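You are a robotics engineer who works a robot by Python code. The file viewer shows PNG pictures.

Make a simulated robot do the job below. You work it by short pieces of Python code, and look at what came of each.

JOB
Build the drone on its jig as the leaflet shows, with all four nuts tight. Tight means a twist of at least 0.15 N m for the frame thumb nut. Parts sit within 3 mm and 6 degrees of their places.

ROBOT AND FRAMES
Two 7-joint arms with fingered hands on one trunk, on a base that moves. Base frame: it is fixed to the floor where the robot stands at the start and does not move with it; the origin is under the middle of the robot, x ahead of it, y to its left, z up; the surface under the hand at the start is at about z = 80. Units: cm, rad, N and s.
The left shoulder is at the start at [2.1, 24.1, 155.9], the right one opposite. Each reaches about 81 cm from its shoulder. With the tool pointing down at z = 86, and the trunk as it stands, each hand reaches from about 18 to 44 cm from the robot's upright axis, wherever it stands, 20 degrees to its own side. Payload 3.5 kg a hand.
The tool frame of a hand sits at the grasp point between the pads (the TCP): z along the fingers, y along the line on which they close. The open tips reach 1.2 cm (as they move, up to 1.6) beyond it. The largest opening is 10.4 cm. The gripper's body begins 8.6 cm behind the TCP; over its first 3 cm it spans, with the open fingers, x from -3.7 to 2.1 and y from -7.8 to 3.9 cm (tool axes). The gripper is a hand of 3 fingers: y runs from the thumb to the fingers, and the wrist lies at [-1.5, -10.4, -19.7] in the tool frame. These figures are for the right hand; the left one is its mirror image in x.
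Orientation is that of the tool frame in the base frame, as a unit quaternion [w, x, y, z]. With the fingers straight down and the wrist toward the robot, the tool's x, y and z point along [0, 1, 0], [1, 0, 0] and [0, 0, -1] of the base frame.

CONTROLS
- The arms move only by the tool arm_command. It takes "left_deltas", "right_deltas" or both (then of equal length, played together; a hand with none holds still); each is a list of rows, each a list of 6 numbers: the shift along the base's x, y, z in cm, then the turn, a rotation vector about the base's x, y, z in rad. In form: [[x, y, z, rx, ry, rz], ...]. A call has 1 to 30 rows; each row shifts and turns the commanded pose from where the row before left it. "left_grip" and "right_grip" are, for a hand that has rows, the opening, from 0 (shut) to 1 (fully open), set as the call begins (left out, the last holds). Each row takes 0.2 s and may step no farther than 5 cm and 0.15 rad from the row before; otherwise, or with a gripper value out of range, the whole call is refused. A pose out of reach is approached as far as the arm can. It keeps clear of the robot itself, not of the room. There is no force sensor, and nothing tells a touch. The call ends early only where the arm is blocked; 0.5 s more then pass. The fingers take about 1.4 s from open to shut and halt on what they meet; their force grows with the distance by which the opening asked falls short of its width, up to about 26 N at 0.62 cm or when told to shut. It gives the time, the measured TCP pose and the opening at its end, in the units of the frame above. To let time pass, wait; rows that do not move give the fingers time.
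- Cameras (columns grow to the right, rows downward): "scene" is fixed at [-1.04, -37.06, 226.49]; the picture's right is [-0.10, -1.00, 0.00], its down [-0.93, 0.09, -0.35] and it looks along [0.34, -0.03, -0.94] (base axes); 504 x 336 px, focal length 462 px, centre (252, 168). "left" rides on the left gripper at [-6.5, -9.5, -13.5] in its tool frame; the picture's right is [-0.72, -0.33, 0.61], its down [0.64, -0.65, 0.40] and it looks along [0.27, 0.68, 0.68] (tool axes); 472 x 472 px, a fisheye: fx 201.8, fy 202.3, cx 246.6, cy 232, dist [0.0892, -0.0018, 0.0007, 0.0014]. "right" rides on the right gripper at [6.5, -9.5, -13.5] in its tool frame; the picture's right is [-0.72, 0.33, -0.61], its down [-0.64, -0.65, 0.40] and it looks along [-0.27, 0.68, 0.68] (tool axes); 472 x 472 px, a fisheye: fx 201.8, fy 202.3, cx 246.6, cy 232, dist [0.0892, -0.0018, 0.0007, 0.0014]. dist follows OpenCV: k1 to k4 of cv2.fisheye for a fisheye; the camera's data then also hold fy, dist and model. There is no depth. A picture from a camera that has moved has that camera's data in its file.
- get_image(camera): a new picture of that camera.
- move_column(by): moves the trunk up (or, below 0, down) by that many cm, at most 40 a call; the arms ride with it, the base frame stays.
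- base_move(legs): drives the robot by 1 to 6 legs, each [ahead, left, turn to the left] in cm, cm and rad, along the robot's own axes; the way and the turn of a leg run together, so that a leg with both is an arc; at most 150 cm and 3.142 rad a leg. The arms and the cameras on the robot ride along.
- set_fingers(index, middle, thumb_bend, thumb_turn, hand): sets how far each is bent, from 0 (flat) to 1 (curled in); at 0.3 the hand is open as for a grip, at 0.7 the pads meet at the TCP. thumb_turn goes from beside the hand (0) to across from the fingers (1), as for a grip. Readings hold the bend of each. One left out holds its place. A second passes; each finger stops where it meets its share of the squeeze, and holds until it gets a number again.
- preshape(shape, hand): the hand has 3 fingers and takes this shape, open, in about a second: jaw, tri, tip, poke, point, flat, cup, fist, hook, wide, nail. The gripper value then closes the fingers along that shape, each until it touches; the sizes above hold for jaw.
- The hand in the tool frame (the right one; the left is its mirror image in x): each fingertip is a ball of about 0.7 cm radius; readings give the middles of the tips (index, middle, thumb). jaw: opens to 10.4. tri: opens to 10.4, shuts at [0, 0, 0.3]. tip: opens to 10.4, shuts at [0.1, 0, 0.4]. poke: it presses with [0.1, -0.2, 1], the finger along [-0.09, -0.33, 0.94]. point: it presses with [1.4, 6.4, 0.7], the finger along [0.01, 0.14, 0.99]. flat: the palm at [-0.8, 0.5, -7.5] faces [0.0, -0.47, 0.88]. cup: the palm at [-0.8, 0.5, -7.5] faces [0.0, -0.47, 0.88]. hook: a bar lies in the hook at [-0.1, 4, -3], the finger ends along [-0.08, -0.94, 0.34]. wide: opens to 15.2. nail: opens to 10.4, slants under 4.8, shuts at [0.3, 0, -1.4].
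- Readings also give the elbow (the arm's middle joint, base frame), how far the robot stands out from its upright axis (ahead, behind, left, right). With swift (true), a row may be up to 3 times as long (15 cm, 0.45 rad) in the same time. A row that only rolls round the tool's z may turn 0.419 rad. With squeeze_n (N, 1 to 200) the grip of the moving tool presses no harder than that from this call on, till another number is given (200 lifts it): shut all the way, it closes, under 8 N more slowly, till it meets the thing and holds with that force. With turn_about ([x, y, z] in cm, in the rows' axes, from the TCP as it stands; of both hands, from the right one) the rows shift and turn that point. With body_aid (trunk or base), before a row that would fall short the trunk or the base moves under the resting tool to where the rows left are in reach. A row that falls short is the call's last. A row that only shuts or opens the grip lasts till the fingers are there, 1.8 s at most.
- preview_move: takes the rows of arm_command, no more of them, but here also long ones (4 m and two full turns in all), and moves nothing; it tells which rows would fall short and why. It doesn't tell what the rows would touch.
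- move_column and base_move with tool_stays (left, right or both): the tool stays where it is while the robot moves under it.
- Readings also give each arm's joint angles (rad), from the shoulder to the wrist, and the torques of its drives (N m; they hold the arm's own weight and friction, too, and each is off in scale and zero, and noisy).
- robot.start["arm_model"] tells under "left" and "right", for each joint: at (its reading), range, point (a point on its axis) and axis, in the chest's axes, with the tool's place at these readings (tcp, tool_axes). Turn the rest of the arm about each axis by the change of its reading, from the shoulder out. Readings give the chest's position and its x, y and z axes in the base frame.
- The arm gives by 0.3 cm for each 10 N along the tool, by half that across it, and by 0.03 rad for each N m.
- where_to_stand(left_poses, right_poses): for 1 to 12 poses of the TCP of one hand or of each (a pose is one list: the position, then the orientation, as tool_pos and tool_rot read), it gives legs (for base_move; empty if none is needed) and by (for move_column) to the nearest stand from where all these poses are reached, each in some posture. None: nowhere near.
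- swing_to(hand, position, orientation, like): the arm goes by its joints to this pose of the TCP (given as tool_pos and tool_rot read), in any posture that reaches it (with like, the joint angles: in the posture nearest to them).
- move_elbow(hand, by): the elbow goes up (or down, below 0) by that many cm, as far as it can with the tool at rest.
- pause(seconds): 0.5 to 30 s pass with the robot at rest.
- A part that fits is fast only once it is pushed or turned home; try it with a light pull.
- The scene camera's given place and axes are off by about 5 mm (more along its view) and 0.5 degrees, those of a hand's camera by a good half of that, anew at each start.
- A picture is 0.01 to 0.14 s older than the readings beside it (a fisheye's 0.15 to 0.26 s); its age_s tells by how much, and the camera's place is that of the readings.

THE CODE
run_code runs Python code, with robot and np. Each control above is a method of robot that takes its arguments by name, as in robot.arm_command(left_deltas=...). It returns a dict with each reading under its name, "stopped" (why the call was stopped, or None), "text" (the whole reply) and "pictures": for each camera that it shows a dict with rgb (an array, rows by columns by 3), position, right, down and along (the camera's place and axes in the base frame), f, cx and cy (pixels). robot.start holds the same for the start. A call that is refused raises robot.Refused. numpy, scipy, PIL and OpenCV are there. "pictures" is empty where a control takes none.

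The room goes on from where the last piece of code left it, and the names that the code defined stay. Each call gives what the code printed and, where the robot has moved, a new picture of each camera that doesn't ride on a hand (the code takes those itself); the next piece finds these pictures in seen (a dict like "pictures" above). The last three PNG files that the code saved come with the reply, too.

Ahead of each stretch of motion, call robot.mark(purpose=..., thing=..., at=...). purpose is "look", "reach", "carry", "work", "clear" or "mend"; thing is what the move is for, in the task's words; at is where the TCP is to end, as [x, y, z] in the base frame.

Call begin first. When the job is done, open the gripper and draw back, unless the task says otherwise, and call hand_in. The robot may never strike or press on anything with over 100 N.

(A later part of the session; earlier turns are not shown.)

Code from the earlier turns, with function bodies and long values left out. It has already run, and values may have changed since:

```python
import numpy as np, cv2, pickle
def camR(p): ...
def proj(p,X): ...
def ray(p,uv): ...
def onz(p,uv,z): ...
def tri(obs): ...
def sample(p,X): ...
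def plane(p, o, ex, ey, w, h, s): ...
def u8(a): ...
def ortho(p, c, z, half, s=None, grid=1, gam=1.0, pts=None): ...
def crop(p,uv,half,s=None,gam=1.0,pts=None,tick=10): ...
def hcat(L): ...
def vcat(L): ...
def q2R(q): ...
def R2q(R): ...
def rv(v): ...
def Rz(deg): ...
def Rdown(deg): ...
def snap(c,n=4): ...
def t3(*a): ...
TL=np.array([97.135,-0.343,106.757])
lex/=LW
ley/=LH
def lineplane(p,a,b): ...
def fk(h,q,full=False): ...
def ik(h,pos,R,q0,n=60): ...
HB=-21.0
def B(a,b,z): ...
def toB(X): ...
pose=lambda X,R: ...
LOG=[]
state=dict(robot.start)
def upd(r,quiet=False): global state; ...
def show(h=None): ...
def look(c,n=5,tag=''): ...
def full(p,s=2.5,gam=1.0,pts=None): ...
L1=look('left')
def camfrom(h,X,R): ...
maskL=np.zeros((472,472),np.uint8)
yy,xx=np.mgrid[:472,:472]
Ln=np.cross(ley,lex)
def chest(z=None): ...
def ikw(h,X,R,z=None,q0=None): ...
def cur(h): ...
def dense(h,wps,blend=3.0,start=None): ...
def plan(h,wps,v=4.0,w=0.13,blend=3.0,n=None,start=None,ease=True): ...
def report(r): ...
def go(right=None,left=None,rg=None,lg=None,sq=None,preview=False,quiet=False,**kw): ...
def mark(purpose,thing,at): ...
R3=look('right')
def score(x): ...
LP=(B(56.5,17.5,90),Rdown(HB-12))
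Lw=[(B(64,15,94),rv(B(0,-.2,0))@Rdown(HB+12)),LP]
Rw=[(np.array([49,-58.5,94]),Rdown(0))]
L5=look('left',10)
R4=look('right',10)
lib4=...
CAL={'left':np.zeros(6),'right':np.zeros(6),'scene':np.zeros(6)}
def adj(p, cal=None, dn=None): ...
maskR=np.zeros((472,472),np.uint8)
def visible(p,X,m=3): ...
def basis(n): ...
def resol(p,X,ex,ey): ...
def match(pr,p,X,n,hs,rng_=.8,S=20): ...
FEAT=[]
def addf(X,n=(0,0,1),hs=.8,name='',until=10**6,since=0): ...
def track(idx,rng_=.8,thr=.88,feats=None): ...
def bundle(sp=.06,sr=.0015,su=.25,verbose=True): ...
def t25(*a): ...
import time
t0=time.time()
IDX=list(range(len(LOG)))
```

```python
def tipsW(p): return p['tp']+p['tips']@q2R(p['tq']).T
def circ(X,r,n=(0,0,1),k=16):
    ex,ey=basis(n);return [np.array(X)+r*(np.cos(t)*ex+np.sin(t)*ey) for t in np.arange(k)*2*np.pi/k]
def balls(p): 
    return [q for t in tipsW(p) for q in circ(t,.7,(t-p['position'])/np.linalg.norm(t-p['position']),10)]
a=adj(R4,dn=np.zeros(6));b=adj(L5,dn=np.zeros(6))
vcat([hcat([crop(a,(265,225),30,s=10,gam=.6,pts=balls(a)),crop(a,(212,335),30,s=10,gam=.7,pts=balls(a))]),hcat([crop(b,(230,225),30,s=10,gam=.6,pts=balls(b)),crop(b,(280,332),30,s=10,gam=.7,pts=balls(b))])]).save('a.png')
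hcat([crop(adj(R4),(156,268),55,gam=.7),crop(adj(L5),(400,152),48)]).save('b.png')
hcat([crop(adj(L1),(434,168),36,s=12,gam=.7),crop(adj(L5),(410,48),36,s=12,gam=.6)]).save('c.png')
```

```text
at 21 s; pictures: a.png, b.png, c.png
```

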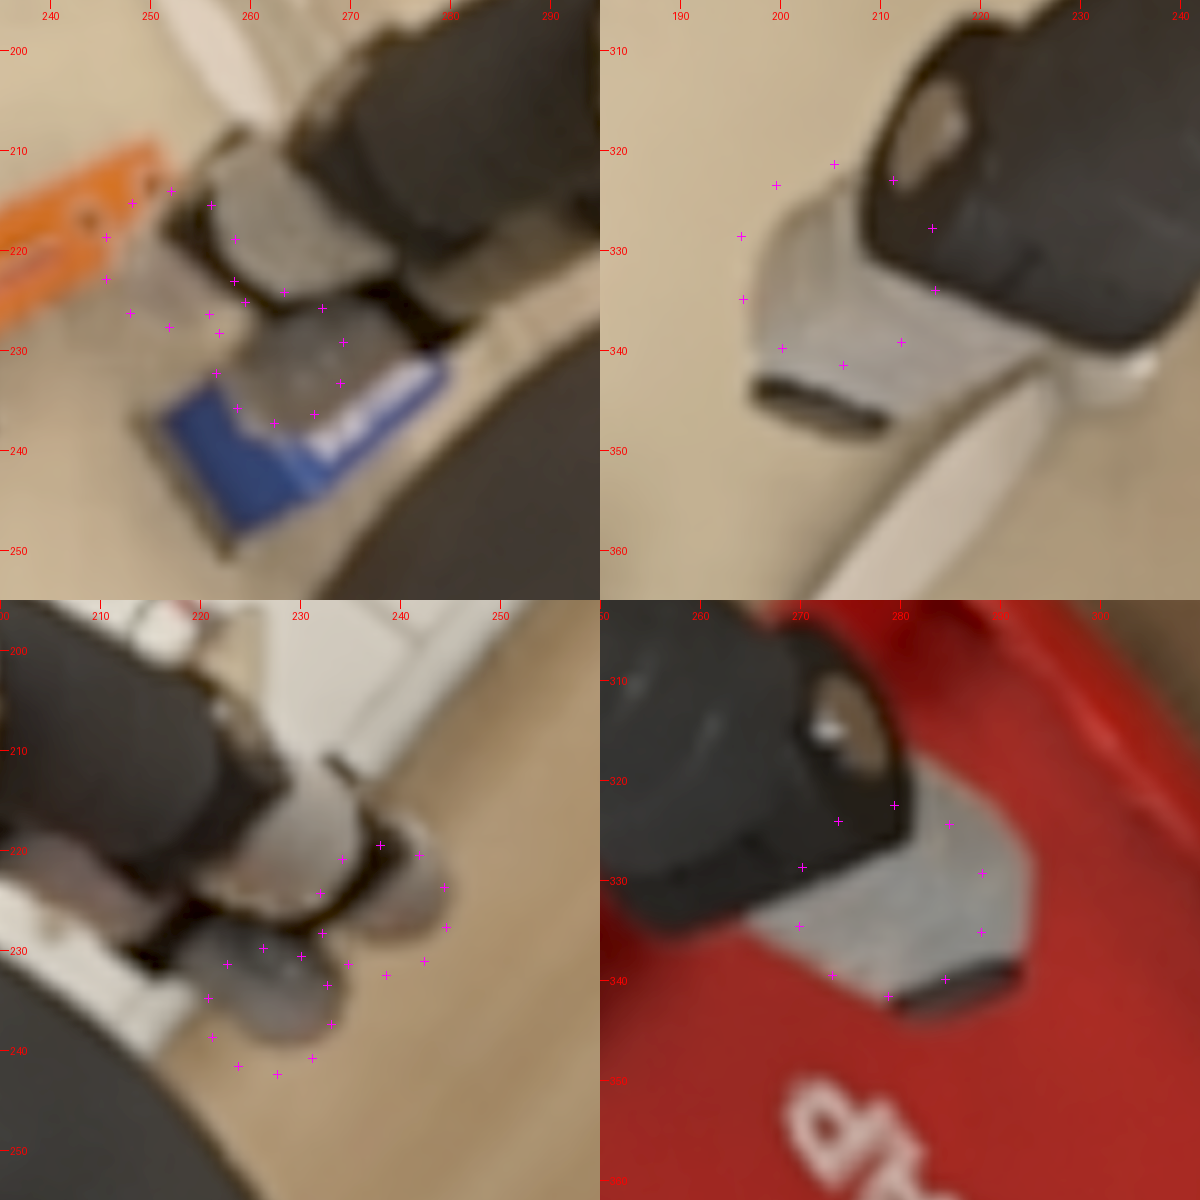

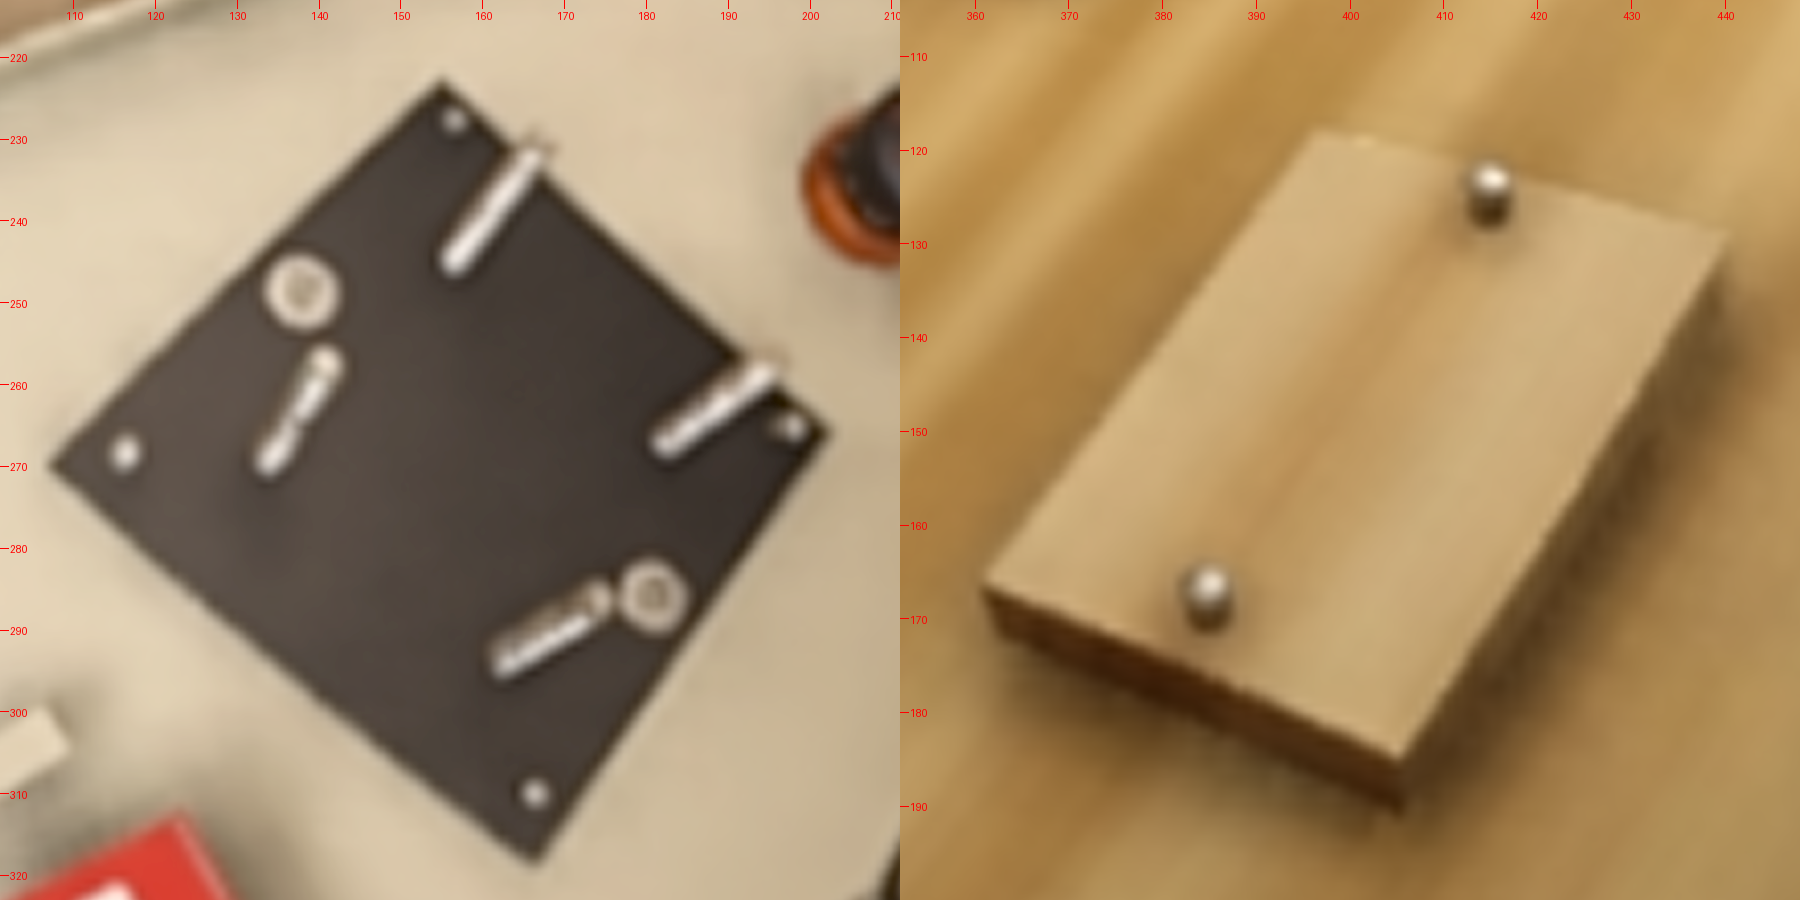

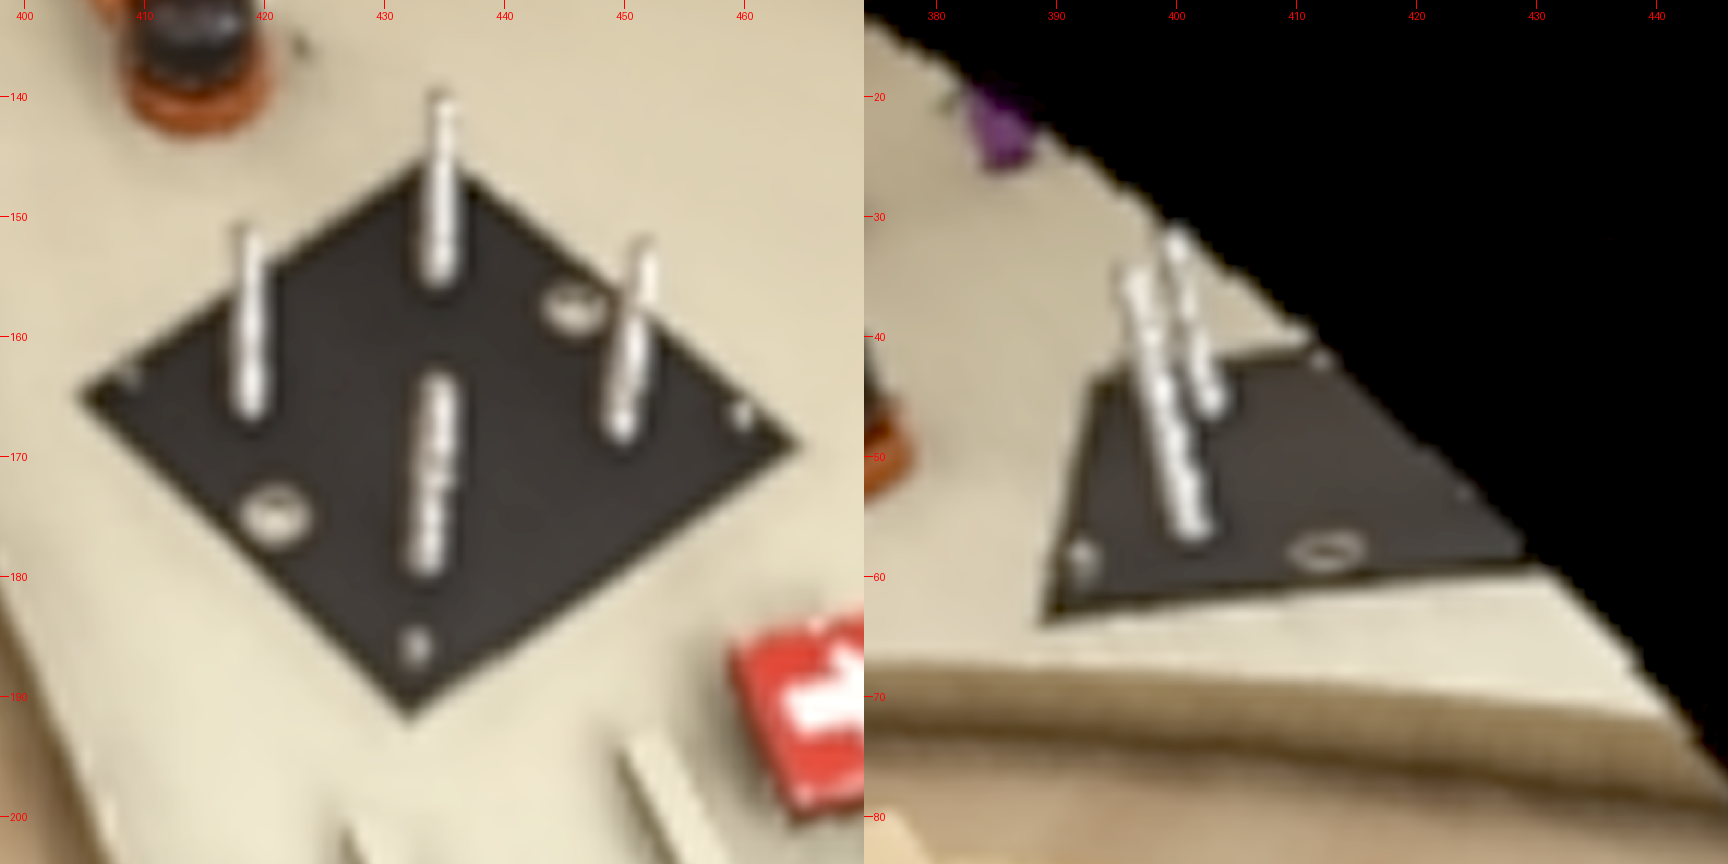

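```python
def toolcam(p,cal):
    q=adj(p,cal,np.zeros(6));R=q2R(p['tq']);M=R.T@camR(q)
    q.update(position=R.T@(q['position']-p['tp']),right=M[:,0],down=M[:,1],along=M[:,2]);return q
PAIRS=[((279,342.3),(210.7,347.7),15.5),((292,339),(197.3,343.5),15.3),((274.5,315.3),(215,318.3),13.2),((227.3,233.5),(265,232.5),21.8),((239,223.3),(253,222),21.3)]
def extra(x):
    l=toolcam(L5,x[:6]);r=toolcam(R4,x[6:12]);e=[]
    for ul,ur,d in PAIRS:
        X=r['position']+d*ray(r,ur);e+=list((proj(l,X*[-1,1,1])-ul)/.7)
    for t,ul,ur in(([-1.1,5.9,.37],PAIRS[3][0],PAIRS[3][1]),([.6,5.82,.3],PAIRS[4][0],PAIRS[4][1])):
        e+=list((proj(r,t)-ur)/1.5)
    return np.array(e)
src=open('lib4.py').read()
src=src.replace("r=[x[:o]/pri]","r=[np.r_[x[:o]/pri,extra(x)]]").replace("n=o+sum(","ne=len(extra(x0));n=o+ne+sum(").replace("    row=o\n","    Sp[o:o+ne,:12]=1;row=o+ne\n")
open('lib4.py','w').write(src)
exec(src[src.index('def bundle'):])
print(extra(np.r_[CAL['left'],CAL['right']]));bundle();print(extra(np.r_[CAL['left'],CAL['right']]))
for f in FEAT:
    if f['name']!='leaf':print(f['name'],toB(f['X']),len(f['obs']))
```

```text
[-5.435  7.826 -5.93   6.954 -6.343  6.526 -3.176  4.847 -3.513  5.007 -1.29  -0.873 -0.738 -0.724]
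left [ 0.011  0.379 -0.122] [ 0.013 -0.045  0.223] sd [0.061 0.076 0.088] [0.065 0.069 0.067]
right [0.05  0.263 0.604] [-0.149 -0.043 -0.048] sd [0.065 0.073 0.093] [0.08  0.085 0.063]
scene [-0.177 -0.052  1.247] [-0.214 -0.173  0.32 ] sd [0.232 0.296 0.168] [0.115 0.089 0.054]
0 scene 59 med 0.05 [0. 0. 0.] [0. 0. 0.]
1 left 64 med 0.04 [ 0.022 -0.07   0.017] [-0.081 -0.036 -0.049]
2 right 73 med 0.03 [-0.062 -0.005 -0.037] [-0.043  0.06  -0.028]
3 left 58 med 0.04 [ 0.043  0.044 -0.009] [ 0.079 -0.087  0.065]
4 right 77 med 0.03 [-0.015 -0.084  0.03 ] [ 0.036 -0.088 -0.069]
5 left 58 med 0.04 [ 0.059  0.018 -0.07 ] [0.018 0.06  0.043]
6 right 78 med 0.03 [-0.065 -0.023  0.05 ] [-0.012  0.026 -0.06 ]
7 right 78 med 0.03 [-0.004 -0.027 -0.006] [ 0.079 -0.068 -0.065]
8 left 28 med 0.05 [-0.03  -0.076  0.024] [-0.074  0.115  0.016]
9 left 33 med 0.05 [0.105 0.086 0.041] [ 0.035 -0.004  0.027]
10 left 41 med 0.05 [-0.113  0.057  0.011] [-0.059 -0.025 -0.111]
11 right 48 med 0.04 [ 0.058  0.077 -0.047] [-0.053  0.103  0.248]
12 scene 54 med 0.04 [0. 0. 0.] [0. 0. 0.]
[ 0.006  1.924 -0.288  0.841 -0.23  -0.655  0.356 -0.146  0.183 -0.096  0.108  0.252  0.662  0.378]
hole [ 64.99  -28.607  80.736] 8
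hole [ 67.464 -35.922  80.274] 3
fc [ 57.257 -35.962  82.006] 7
ak [ 55.532 -43.901  81.383] 4
ak [ 53.319 -43.794  81.388] 6
tp [ 56.722 -53.227  81.511] 5
tp [ 56.696 -57.982  81.556] 5
ak1 [ 63.884 -58.909  81.401] 5
ak1 [ 61.687 -59.421  81.425] 5
pdb [ 49.902 -34.824  80.585] 4
yel [ 54.374 -48.275  82.271] 5
pc [ 63.354 -37.694  80.697] 7
pc [ 60.692 -29.524  80.651] 7
pc [ 69.102 -26.786  80.532] 9
speck [ 75.619 -54.807  80.665] 1
speck [ 80.468 -34.296  80.781] 6
pg [ 83.84 -25.98  80.8 ] 7
pg [ 82.615 -56.611  81.04 ] 1
tp [ 51.853 -53.247  81.66 ] 5
tp [ 51.993 -58.297  81.685] 5
pdb [ 47.55  -30.673  80.613] 7
pdb [ 43.323 -32.885  80.663] 4
pdb [ 45.596 -37.134  80.67 ] 4
speck [ 45.508 -48.117  80.666] 3
speck [ 45.385 -52.775  80.546] 3
scrap [51.456 25.099 80.447] 5
scrap [48.261 25.445 80.312] 6
pin [56.205 -0.05  83.479] 1
pin [55.936 -7.46  83.702] 1
yl [64.469 39.973 80.612] 4
at 21 s; pictures: none, as the robot has not moved
```

```python
A=adj
def T(*obs,name=''):
    X,e=tri([(adj(p),np.array(uv,float)) for p,uv in obs]);print(name,toB(X),[list(map(float,x)) for x in e]);return X
def cp(c,half,s,px): return (int(round(c[0]-half))+px[0]/s,int(round(c[1]-half))+px[1]/s)
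r4=lambda x,y:(R4,cp((156,268),55,450/55,(x,y)));l1=lambda x,y:(L1,cp((434,168),36,12,(x,y)));l5=lambda x,y:(L5,cp((410,48),36,12,(x-864,y)))
PC=[T(r4(443,78),l1(76,397),l5(1038,626),name='cFL'),T(r4(833,433),l1(440,150),name='cFR'),T(r4(535,868),l1(803,446),name='cNR'),T(r4(47,466),l1(409,722),name='cNL')]
PH=[T(r4(302,291),l1(275,517),l5(1328,551),name='hL'),T(r4(654,596),l1(575,308),name='hR')]
SB=[T(r4(455,260),l1(250,409),l5(1194,534),name='sFL'),T(r4(667,443),l1(439,277),l5(1213,410),name='sFR'),T(r4(503,662),l1(622,431),name='sNR'),T(r4(269,461),l1(425,565),name='sNL')]
ST=[T(r4(536,147),l1(251,232),l5(1136,268),name='tFL'),T(r4(769,369),l1(443,98),l5(1174,232),name='tFR'),T(r4(598,600),l1(648,249),name='tNR'),T(r4(325,361),l1(441,383),name='tNL')]
T(r4(455,120),l1(128,375),l5(1083,548));T(r4(125,452),l1(417,642));T(r4(535,793),l1(743,410))
print([np.linalg.norm(PC[i]-PC[i-1]) for i in range(4)],[np.linalg.norm(SB[i]-SB[i-1]) for i in range(4)],np.linalg.norm(PH[0]-PH[1]))
hcat([crop(A(R3),(46,167),30,s=12),crop(A(L1),(321,237),30,s=12)]).save('a.png')
```

```text
cFL [ 69.242 -26.297  80.526] [[-0.0, 0.4], [-0.3, -0.0], [0.0, -0.1]]
cFR [ 71.961 -35.375  80.771] [[-0.1, 0.2], [-0.1, -0.1]]
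cNR [ 62.996 -38.26   80.662] [[-0.0, 0.2], [-0.1, -0.0]]
cNL [ 60.112 -29.196  80.594] [[0.0, -0.0], [0.0, 0.0]]
hL [ 64.968 -28.639  80.74 ] [[0.1, 0.0], [-0.1, -0.1], [0.1, 0.0]]
hR [ 67.296 -35.884  80.737] [[0.0, -0.0], [0.0, 0.0]]
sFL [ 67.61  -29.294  80.604] [[-0.1, 0.0], [-0.0, -0.2], [0.1, 0.1]]
sFR [ 69.078 -33.887  80.677] [[-0.1, 0.3], [-0.2, -0.1], [-0.0, -0.0]]
sNR [ 64.491 -35.377  80.637] [[-0.1, 0.2], [-0.1, -0.1]]
sNL [ 63.071 -30.774  80.622] [[-0.1, 0.2], [-0.1, -0.1]]
tFL [ 67.543 -29.309  85.382] [[0.1, 0.1], [-0.1, 0.1], [0.0, -0.1]]
tFR [ 69.409 -34.017  84.342] [[0.4, 1.3], [-0.1, 2.1], [-1.9, -1.5]]
tNR [ 64.481 -35.288  85.441] [[-0.2, 0.4], [-0.2, -0.1]]
tNL [ 63.017 -30.715  85.661] [[-0.1, 0.1], [-0.0, -0.0]]
 [ 68.62  -27.266  81.411] [[-0.0, -0.2], [0.1, -0.1], [0.0, 0.1]]
 [ 61.083 -29.711  81.408] [[0.1, -0.1], [0.1, 0.0]]
 [ 63.481 -37.214  81.513] [[0.0, -0.2], [0.1, 0.1]]
[np.float64(9.57923790512124), np.float64(9.47954032863576), np.float64(9.41813615007925), np.float64(9.511519850757972)] [np.float64(4.7738518406784225), np.float64(4.82264491083411), np.float64(4.822607618796689), np.float64(4.8168682034019845)] 7.609135787980071
at 21 s; pictures: a.png
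```

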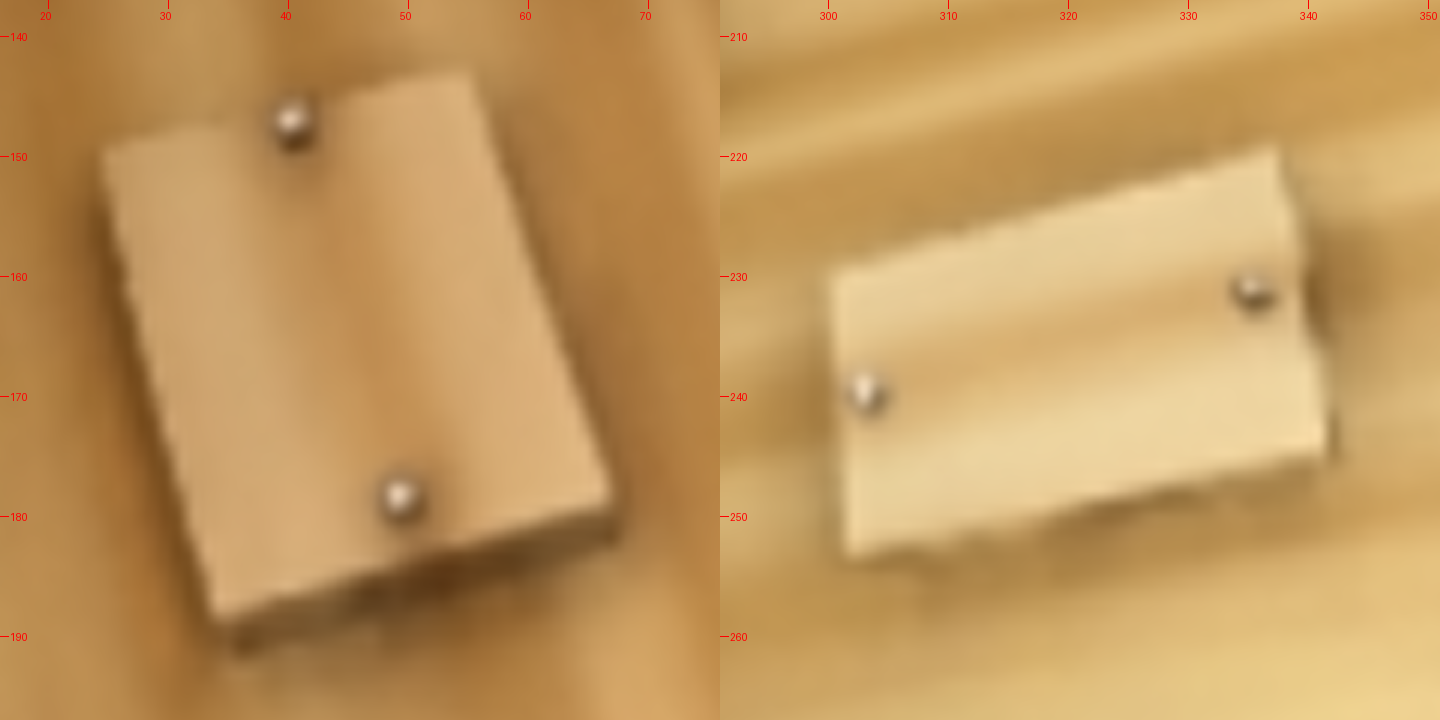

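```python
j5=lambda x,y:(L5,cp((400,152),48,450/48,(x-900,y)));j3=lambda x,y:(R3,cp((46,167),30,12,(x,y)));j1=lambda x,y:(L1,cp((321,237),30,12,(x-720,y)))
JC=[T(j5(981,577),j3(469,68),j1(830,272),name='FL'),T(j5(1314,128),j3(613,496),j1(1280,145),name='FR'),T(j5(1728,233),j3(213,618),j1(1330,455),name='NR'),T(j5(1402,760),j3(101,150),j1(846,558),name='NL')]
JP=[T(j5(1208,587),j3(293,120),j1(864,392),name='pinL'),T(j5(1490,181),j3(401,495),j1(1253,289),name='pinR')]
print('bases',toB(onz(A(L5),j5(1208,611)[1],83.3)),toB(onz(A(L5),j5(1488,207)[1],83.3)),'centre',toB(np.mean(JC,0)))
T(j5(1404,815),name='x',*[]) if 0 else None
print('block foot',toB(onz(A(L5),j5(1404,815)[1],82)),toB(onz(A(L5),j5(1404,815)[1],81.8)))
hcat([ortho(A(R3),(57.3,-52),80.6,17,s=26,grid=2),ortho(A(R3),(33,-58),80.8,17,s=26,grid=2)]).save('a.png')
```

```text
FL [58.977  1.077 83.311] [[0.1, -0.1], [0.1, 0.1], [-0.1, 0.0]]
FR [58.88  -8.044 83.329] [[0.2, -0.2], [0.2, 0.2], [-0.3, 0.1]]
NR [52.849 -7.979 83.275] [[0.5, 0.4], [-0.1, 0.1], [-0.1, -0.4]]
NL [53.011  1.188 83.218] [[-0.3, 0.1], [-0.3, 0.1], [0.0, -0.2]]
pinL [55.989  0.353 83.764] [[0.0, 0.1], [-0.1, 0.0], [0.0, -0.1]]
pinR [55.898 -7.261 83.809] [[-0.1, -0.1], [0.0, -0.1], [0.1, 0.1]]
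bases [56.051  0.36  83.3  ] [55.96  -7.305 83.3  ] centre [55.929 -3.44  83.283]
block foot [53.025  1.102 82.   ] [53.093  0.988 81.8  ]
at 21 s; pictures: a.png
```

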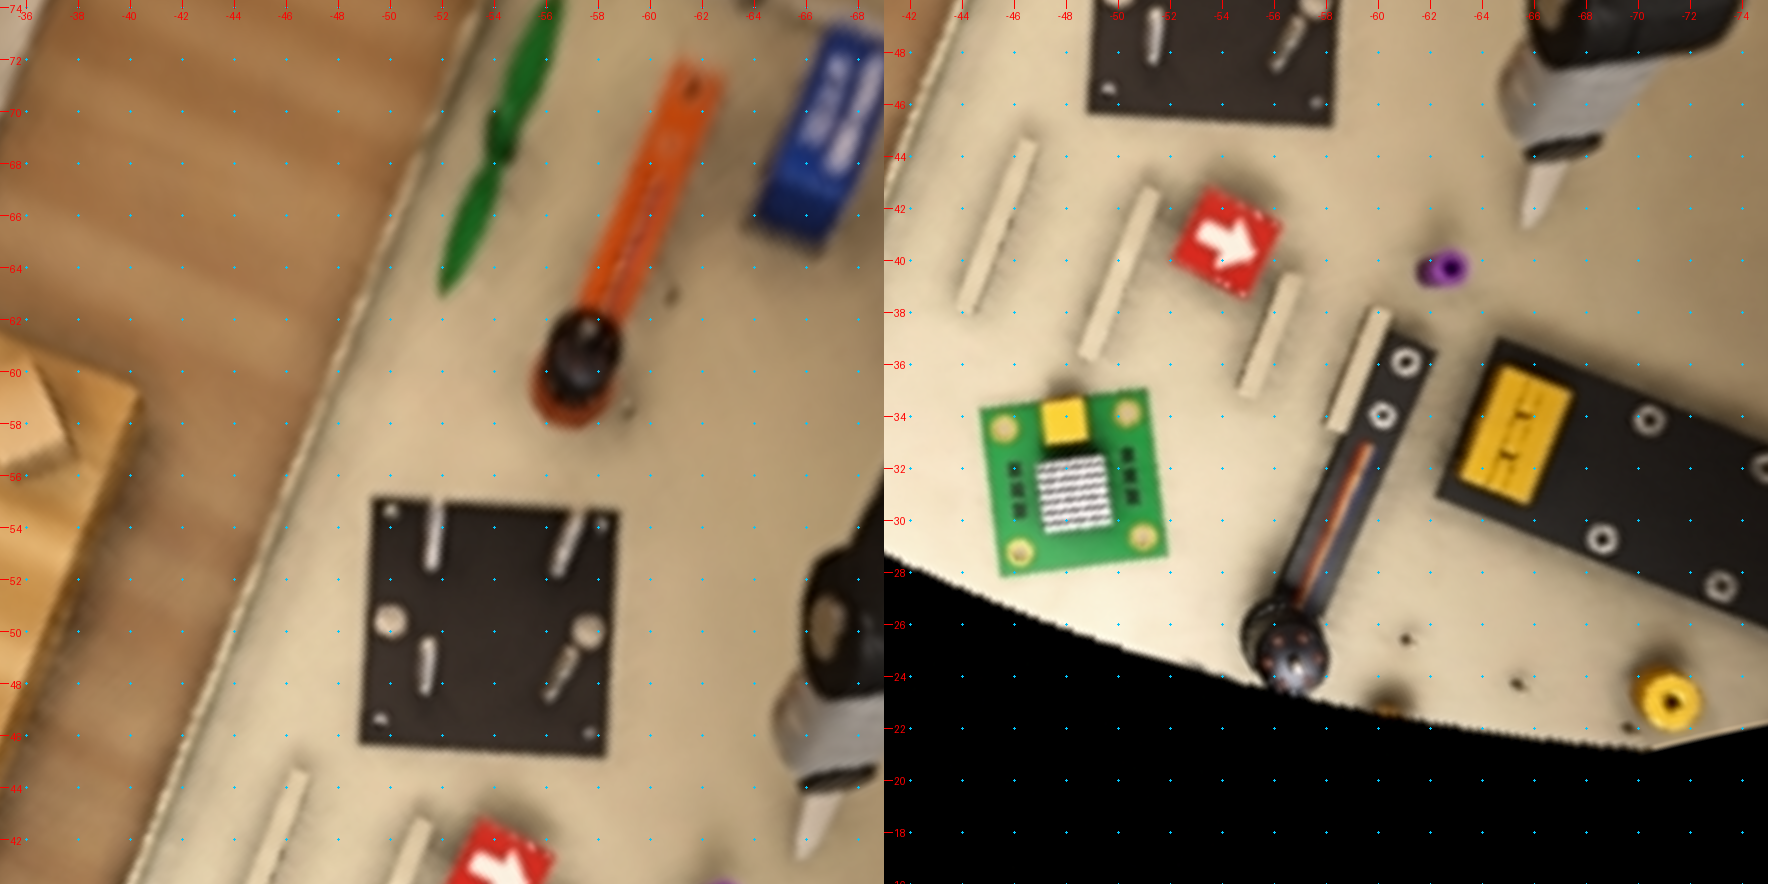

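```python
PLc=np.mean(SB,0);print(toB(PLc),toB(np.mean(PH,0)))
dg=toB(SB[0]-SB[2]);yaw=np.degrees(np.arctan2(dg[1],dg[0]));print(yaw)
def RB(deg): return Rdown(HB+deg)
mark('reach','bottom plate',[PLc[0],PLc[1],83.9])
r=upd(robot.preshape(shape='tip',hand='right'));print(state['right_fingertips'],state['right_width'],state['right_bend'])
go(right=[([PLc[0],PLc[1],88],RB(yaw))],rg=8.5/10.4)
print(state['right_fingertips'],state['right_width'],state['right_bend'])
R5=look('right',8);L6=look('left',6)
full(R5).save('a.png');full(L6).save('b.png')
```

```text
[ 66.062 -32.333  80.635] [ 66.132 -32.262  80.738]
62.85497432943376
[[0.16, 5.82, 0.33], [-0.88, -0.35, -4.49], [0.02, -5.92, 0.25]] 10.32 [0.31, 0.92, 0.3, 0.97]
right B [ 66.097 -32.277  87.96 ] rot/down [-0.4  0.1 62.7] w 8.55 elbow [ 40.8 -58.4 113.6] q [-0.316, 1.08, 0.096, 1.881, 1.325, -0.826, -0.501]
t 23.7 chest [ 17.1 -13.4 127.8] [8.36, -19.46, 0.132]
[[-0.08, 4.9, 0.44], [-0.85, -0.35, -4.77], [-0.07, -4.99, 0.34]] 8.55 [0.37, 0.93, 0.38, 0.98]
at 24 s; pictures: scene, a.png, b.png
```

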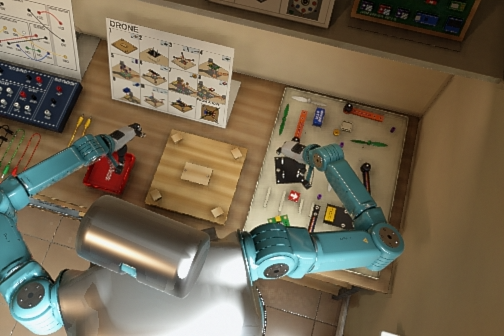

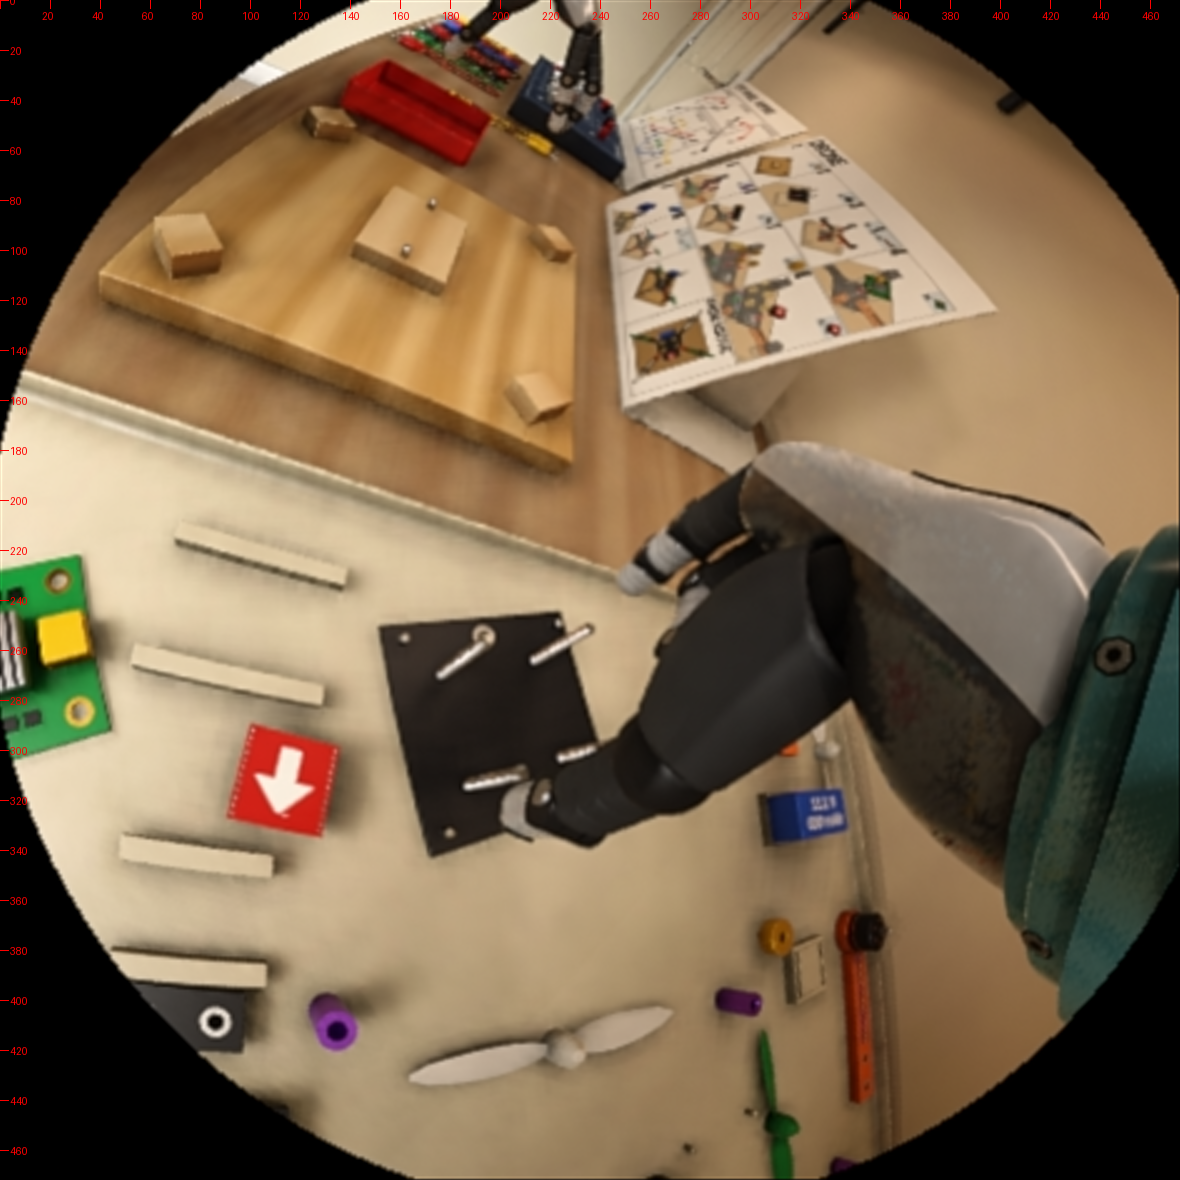

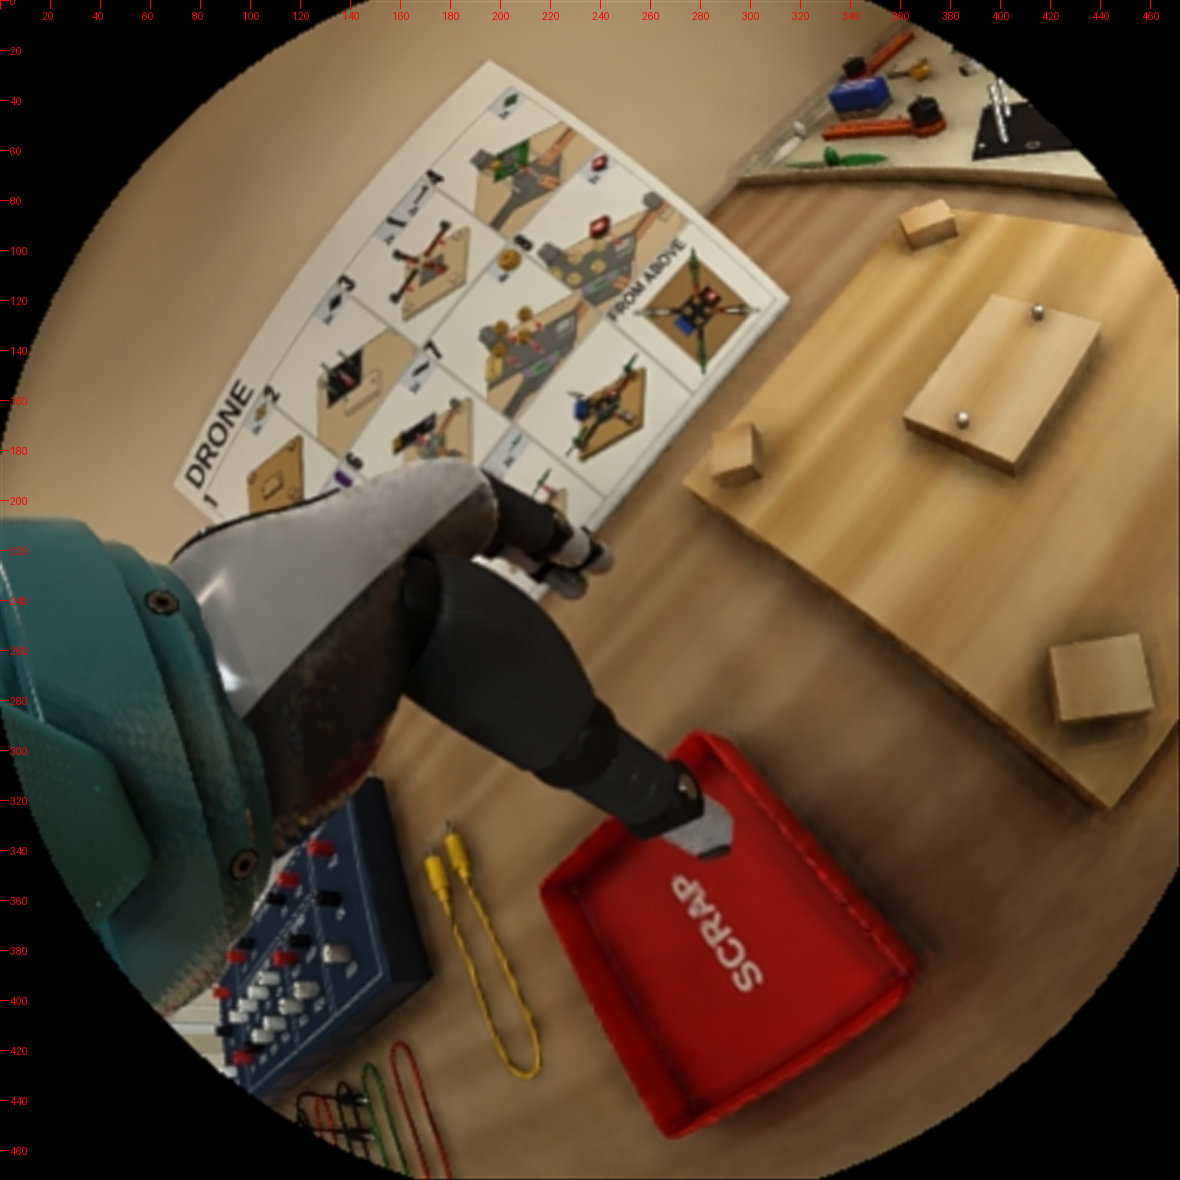

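```python
for f in FEAT:f['until']=10**6
track([R5['i']],.8,.9);bundle(verbose=False);track([R5['i']],.3,.92);bundle()
def inT(p,X):
    dn=p.get('dn',np.zeros(6));R=rv(dn[3:])@q2R(p['tq']);return (np.asarray(X)-p['tp']-dn[:3])@R
PH=[T(r4(302,291),l1(275,517),l5(1328,551),name='hL'),T(r4(654,596),l1(575,308),name='hR')]
SB=[T(r4(455,260),l1(250,409),l5(1194,534),name='sFL'),T(r4(667,443),l1(439,277),l5(1213,410),name='sFR'),T(r4(503,662),l1(622,431),name='sNR'),T(r4(269,461),l1(425,565),name='sNL')]
print(inT(R5,SB))
crop(A(R5),(205,290),70,pts=SB+[s+[0,0,4.8] for s in SB]+PH+balls(R5)).save('a.png')
```

```text
left [ 0.017  0.353 -0.095] [ 0.027 -0.071  0.194] sd [0.061 0.073 0.083] [0.065 0.067 0.064]
right [0.034 0.235 0.623] [-0.126 -0.004 -0.04 ] sd [0.064 0.07  0.088] [0.076 0.081 0.062]
scene [-0.199 -0.007  1.316] [-0.175 -0.17   0.302] sd [0.232 0.294 0.162] [0.112 0.089 0.052]
0 scene 59 med 0.05 [0. 0. 0.] [0. 0. 0.]
1 left 64 med 0.04 [ 0.028 -0.071  0.007] [-0.078 -0.035 -0.05 ]
2 right 73 med 0.04 [-0.049 -0.009 -0.048] [-0.047  0.06  -0.01 ]
3 left 58 med 0.04 [ 0.048  0.047 -0.014] [ 0.077 -0.085  0.066]
4 right 77 med 0.03 [-0.001 -0.088  0.028] [ 0.029 -0.092 -0.043]
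5 left 58 med 0.04 [ 0.054  0.013 -0.07 ] [0.01  0.062 0.042]
6 right 78 med 0.03 [-0.048 -0.024  0.049] [-0.013  0.022 -0.036]
7 right 78 med 0.03 [ 0.013 -0.029 -0.006] [ 0.077 -0.072 -0.041]
8 left 28 med 0.06 [-0.036 -0.077  0.029] [-0.078  0.112  0.015]
9 left 33 med 0.05 [0.104 0.094 0.047] [ 0.032 -0.007  0.026]
10 left 41 med 0.05 [-0.099  0.081  0.025] [-0.048 -0.035 -0.112]
11 right 48 med 0.04 [ 0.085  0.073 -0.045] [-0.053  0.089  0.275]
12 scene 54 med 0.04 [0. 0. 0.] [0. 0. 0.]
13 right 5 med 0.68 [-0.099 -0.012  0.003] [-0.002  0.021 -0.12 ]
hL [ 65.022 -28.607  80.766] [[0.0, 0.0], [-0.1, -0.1], [0.1, 0.0]]
hR [ 67.349 -35.843  80.765] [[0.0, -0.0], [0.0, 0.0]]
sFL [ 67.662 -29.259  80.631] [[-0.1, 0.0], [-0.0, -0.2], [0.1, 0.1]]
sFR [ 69.129 -33.848  80.707] [[-0.1, 0.3], [-0.2, -0.1], [-0.0, -0.0]]
sNR [ 64.547 -35.338  80.662] [[-0.1, 0.2], [-0.1, -0.1]]
sNL [ 63.129 -30.74   80.644] [[-0.1, 0.2], [-0.1, -0.1]]
[[-0.029  3.518  7.315]
 [-3.442  0.118  7.27 ]
 [-0.059 -3.313  7.318]
 [ 3.316  0.118  7.306]]
at 24 s; pictures: a.png
```

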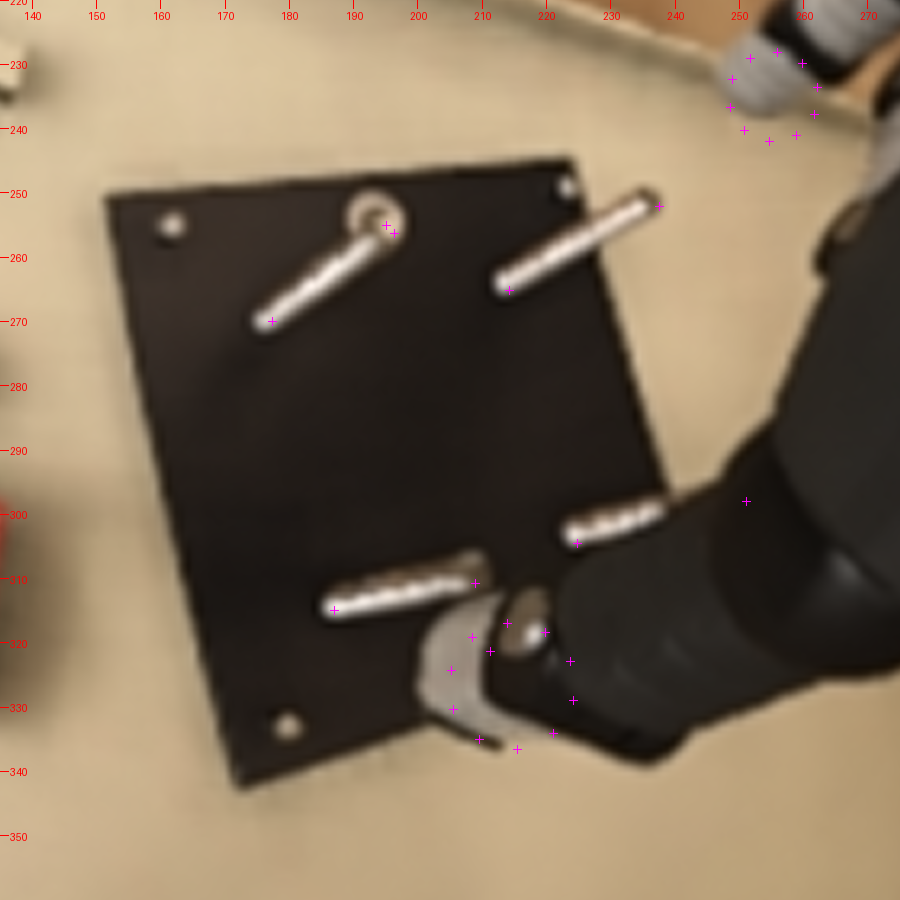

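```python
def addm(*obs,name='m'):
    X,_=tri([(adj(p),np.array(uv,float)) for p,uv in obs]);f=dict(X=X,n=np.array([0,0,1.]),hs=.5,name=name,obs={p['i']:np.array(uv,float) for p,uv in obs},until=-1,since=0,manual=True);FEAT.append(f);return f
r5=lambda x,y:(R5,cp((205,290),70,450/70,(x,y)))
MF={}
MF['hL']=addm(r4(302,291),l1(275,517),l5(1328,551),r5(375,220))
MF['sFL']=addm(r4(455,260),l1(250,409),l5(1194,534),r5(505,284))
MF['sFR']=addm(r4(667,443),l1(439,277),l5(1213,410),r5(575,533))
MF['sNR']=addm(r4(503,662),l1(622,431),r5(334,605))
MF['sNL']=addm(r4(269,461),l1(425,565),r5(264,320))
addm(r4(125,452),l1(417,642),r5(172,225));addm(r4(535,793),l1(743,410),r5(288,726));addm(r4(455,120),l1(128,375),l5(1083,548),r5(567,187))
addm(r4(535,868),l1(803,446),r5(236,793));addm(r4(47,466),l1(409,722),r5(103,195))
src=open('lib4.py').read().replace("/np.linalg.norm(d)>.35","/np.linalg.norm(d)>.3").replace("    for f in (feats or FEAT):\n","    for f in (feats or FEAT):\n        if f.get('manual'):continue\n")
open('lib4.py','w').write(src);exec(src[src.index('def track'):])
print([ (f['name']) for f in FEAT if R5['i'] in f['obs']])
bundle(verbose=False);track([R5['i']],.6,.85);bundle(verbose=False);track([R5['i']],.3,.88);bundle()
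print([(f['name'],(proj(A(R5),f['X'])-f['obs'][13]).round(1).tolist()) for f in FEAT if 13 in f['obs']])
crop(A(R5),(165,98),32,pts=JC+JP).save('a.png')
```

```text
['fc', 'pdb', 'pc', 'pc', 'pc', 'm', 'm', 'm', 'm', 'm', 'm', 'm', 'm', 'm', 'm']
left [ 0.021  0.389 -0.12 ] [ 0.031 -0.061  0.2  ] sd [0.061 0.072 0.082] [0.064 0.067 0.064]
right [0.03  0.264 0.594] [-0.153  0.007  0.002] sd [0.064 0.07  0.088] [0.075 0.081 0.062]
scene [-0.203  0.006  1.247] [-0.19  -0.165  0.312] sd [0.231 0.294 0.161] [0.111 0.088 0.052]
0 scene 59 med 0.05 [0. 0. 0.] [0. 0. 0.]
1 left 64 med 0.04 [ 0.022 -0.068  0.008] [-0.073 -0.034 -0.052]
2 right 73 med 0.04 [-0.057  0.003 -0.049] [-0.053  0.07   0.028]
3 left 68 med 0.05 [ 0.049  0.042 -0.022] [ 0.079 -0.09   0.075]
4 right 77 med 0.03 [-0.006 -0.082  0.024] [ 0.021 -0.086  0.001]
5 left 58 med 0.03 [ 0.055  0.021 -0.07 ] [0.016 0.065 0.043]
6 right 78 med 0.03 [-0.052 -0.018  0.041] [-0.022  0.029  0.005]
7 right 78 med 0.03 [ 0.009 -0.023 -0.014] [ 0.069 -0.064 -0.   ]
8 left 28 med 0.06 [-0.032 -0.068  0.038] [-0.08   0.111  0.019]
9 left 33 med 0.05 [0.103 0.095 0.056] [ 0.03  -0.006  0.027]
10 left 45 med 0.04 [-0.111  0.067  0.018] [-0.058 -0.025 -0.13 ]
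11 right 58 med 0.05 [ 0.082  0.077 -0.064] [-0.059  0.087  0.321]
12 scene 54 med 0.05 [0. 0. 0.] [0. 0. 0.]
13 right 15 med 0.27 [-0.064 -0.049  0.037] [ 0.048  0.022 -0.34 ]
[('fc', [-1.1, -1.1]), ('pdb', [-0.1, -1.7]), ('pc', [-0.8, 0.1]), ('pc', [0.5, -0.0]), ('pc', [0.6, 0.8]), ('m', [0.7, 0.2]), ('m', [-0.0, 0.3]), ('m', [-0.1, 0.6]), ('m', [-0.3, 0.1]), ('m', [0.3, -0.0]), ('m', [0.1, -0.2]), ('m', [-0.3, -0.0]), ('m', [0.8, -0.0]), ('m', [-0.3, -0.1]), ('m', [0.4, -0.1])]
at 24 s; pictures: a.png
```

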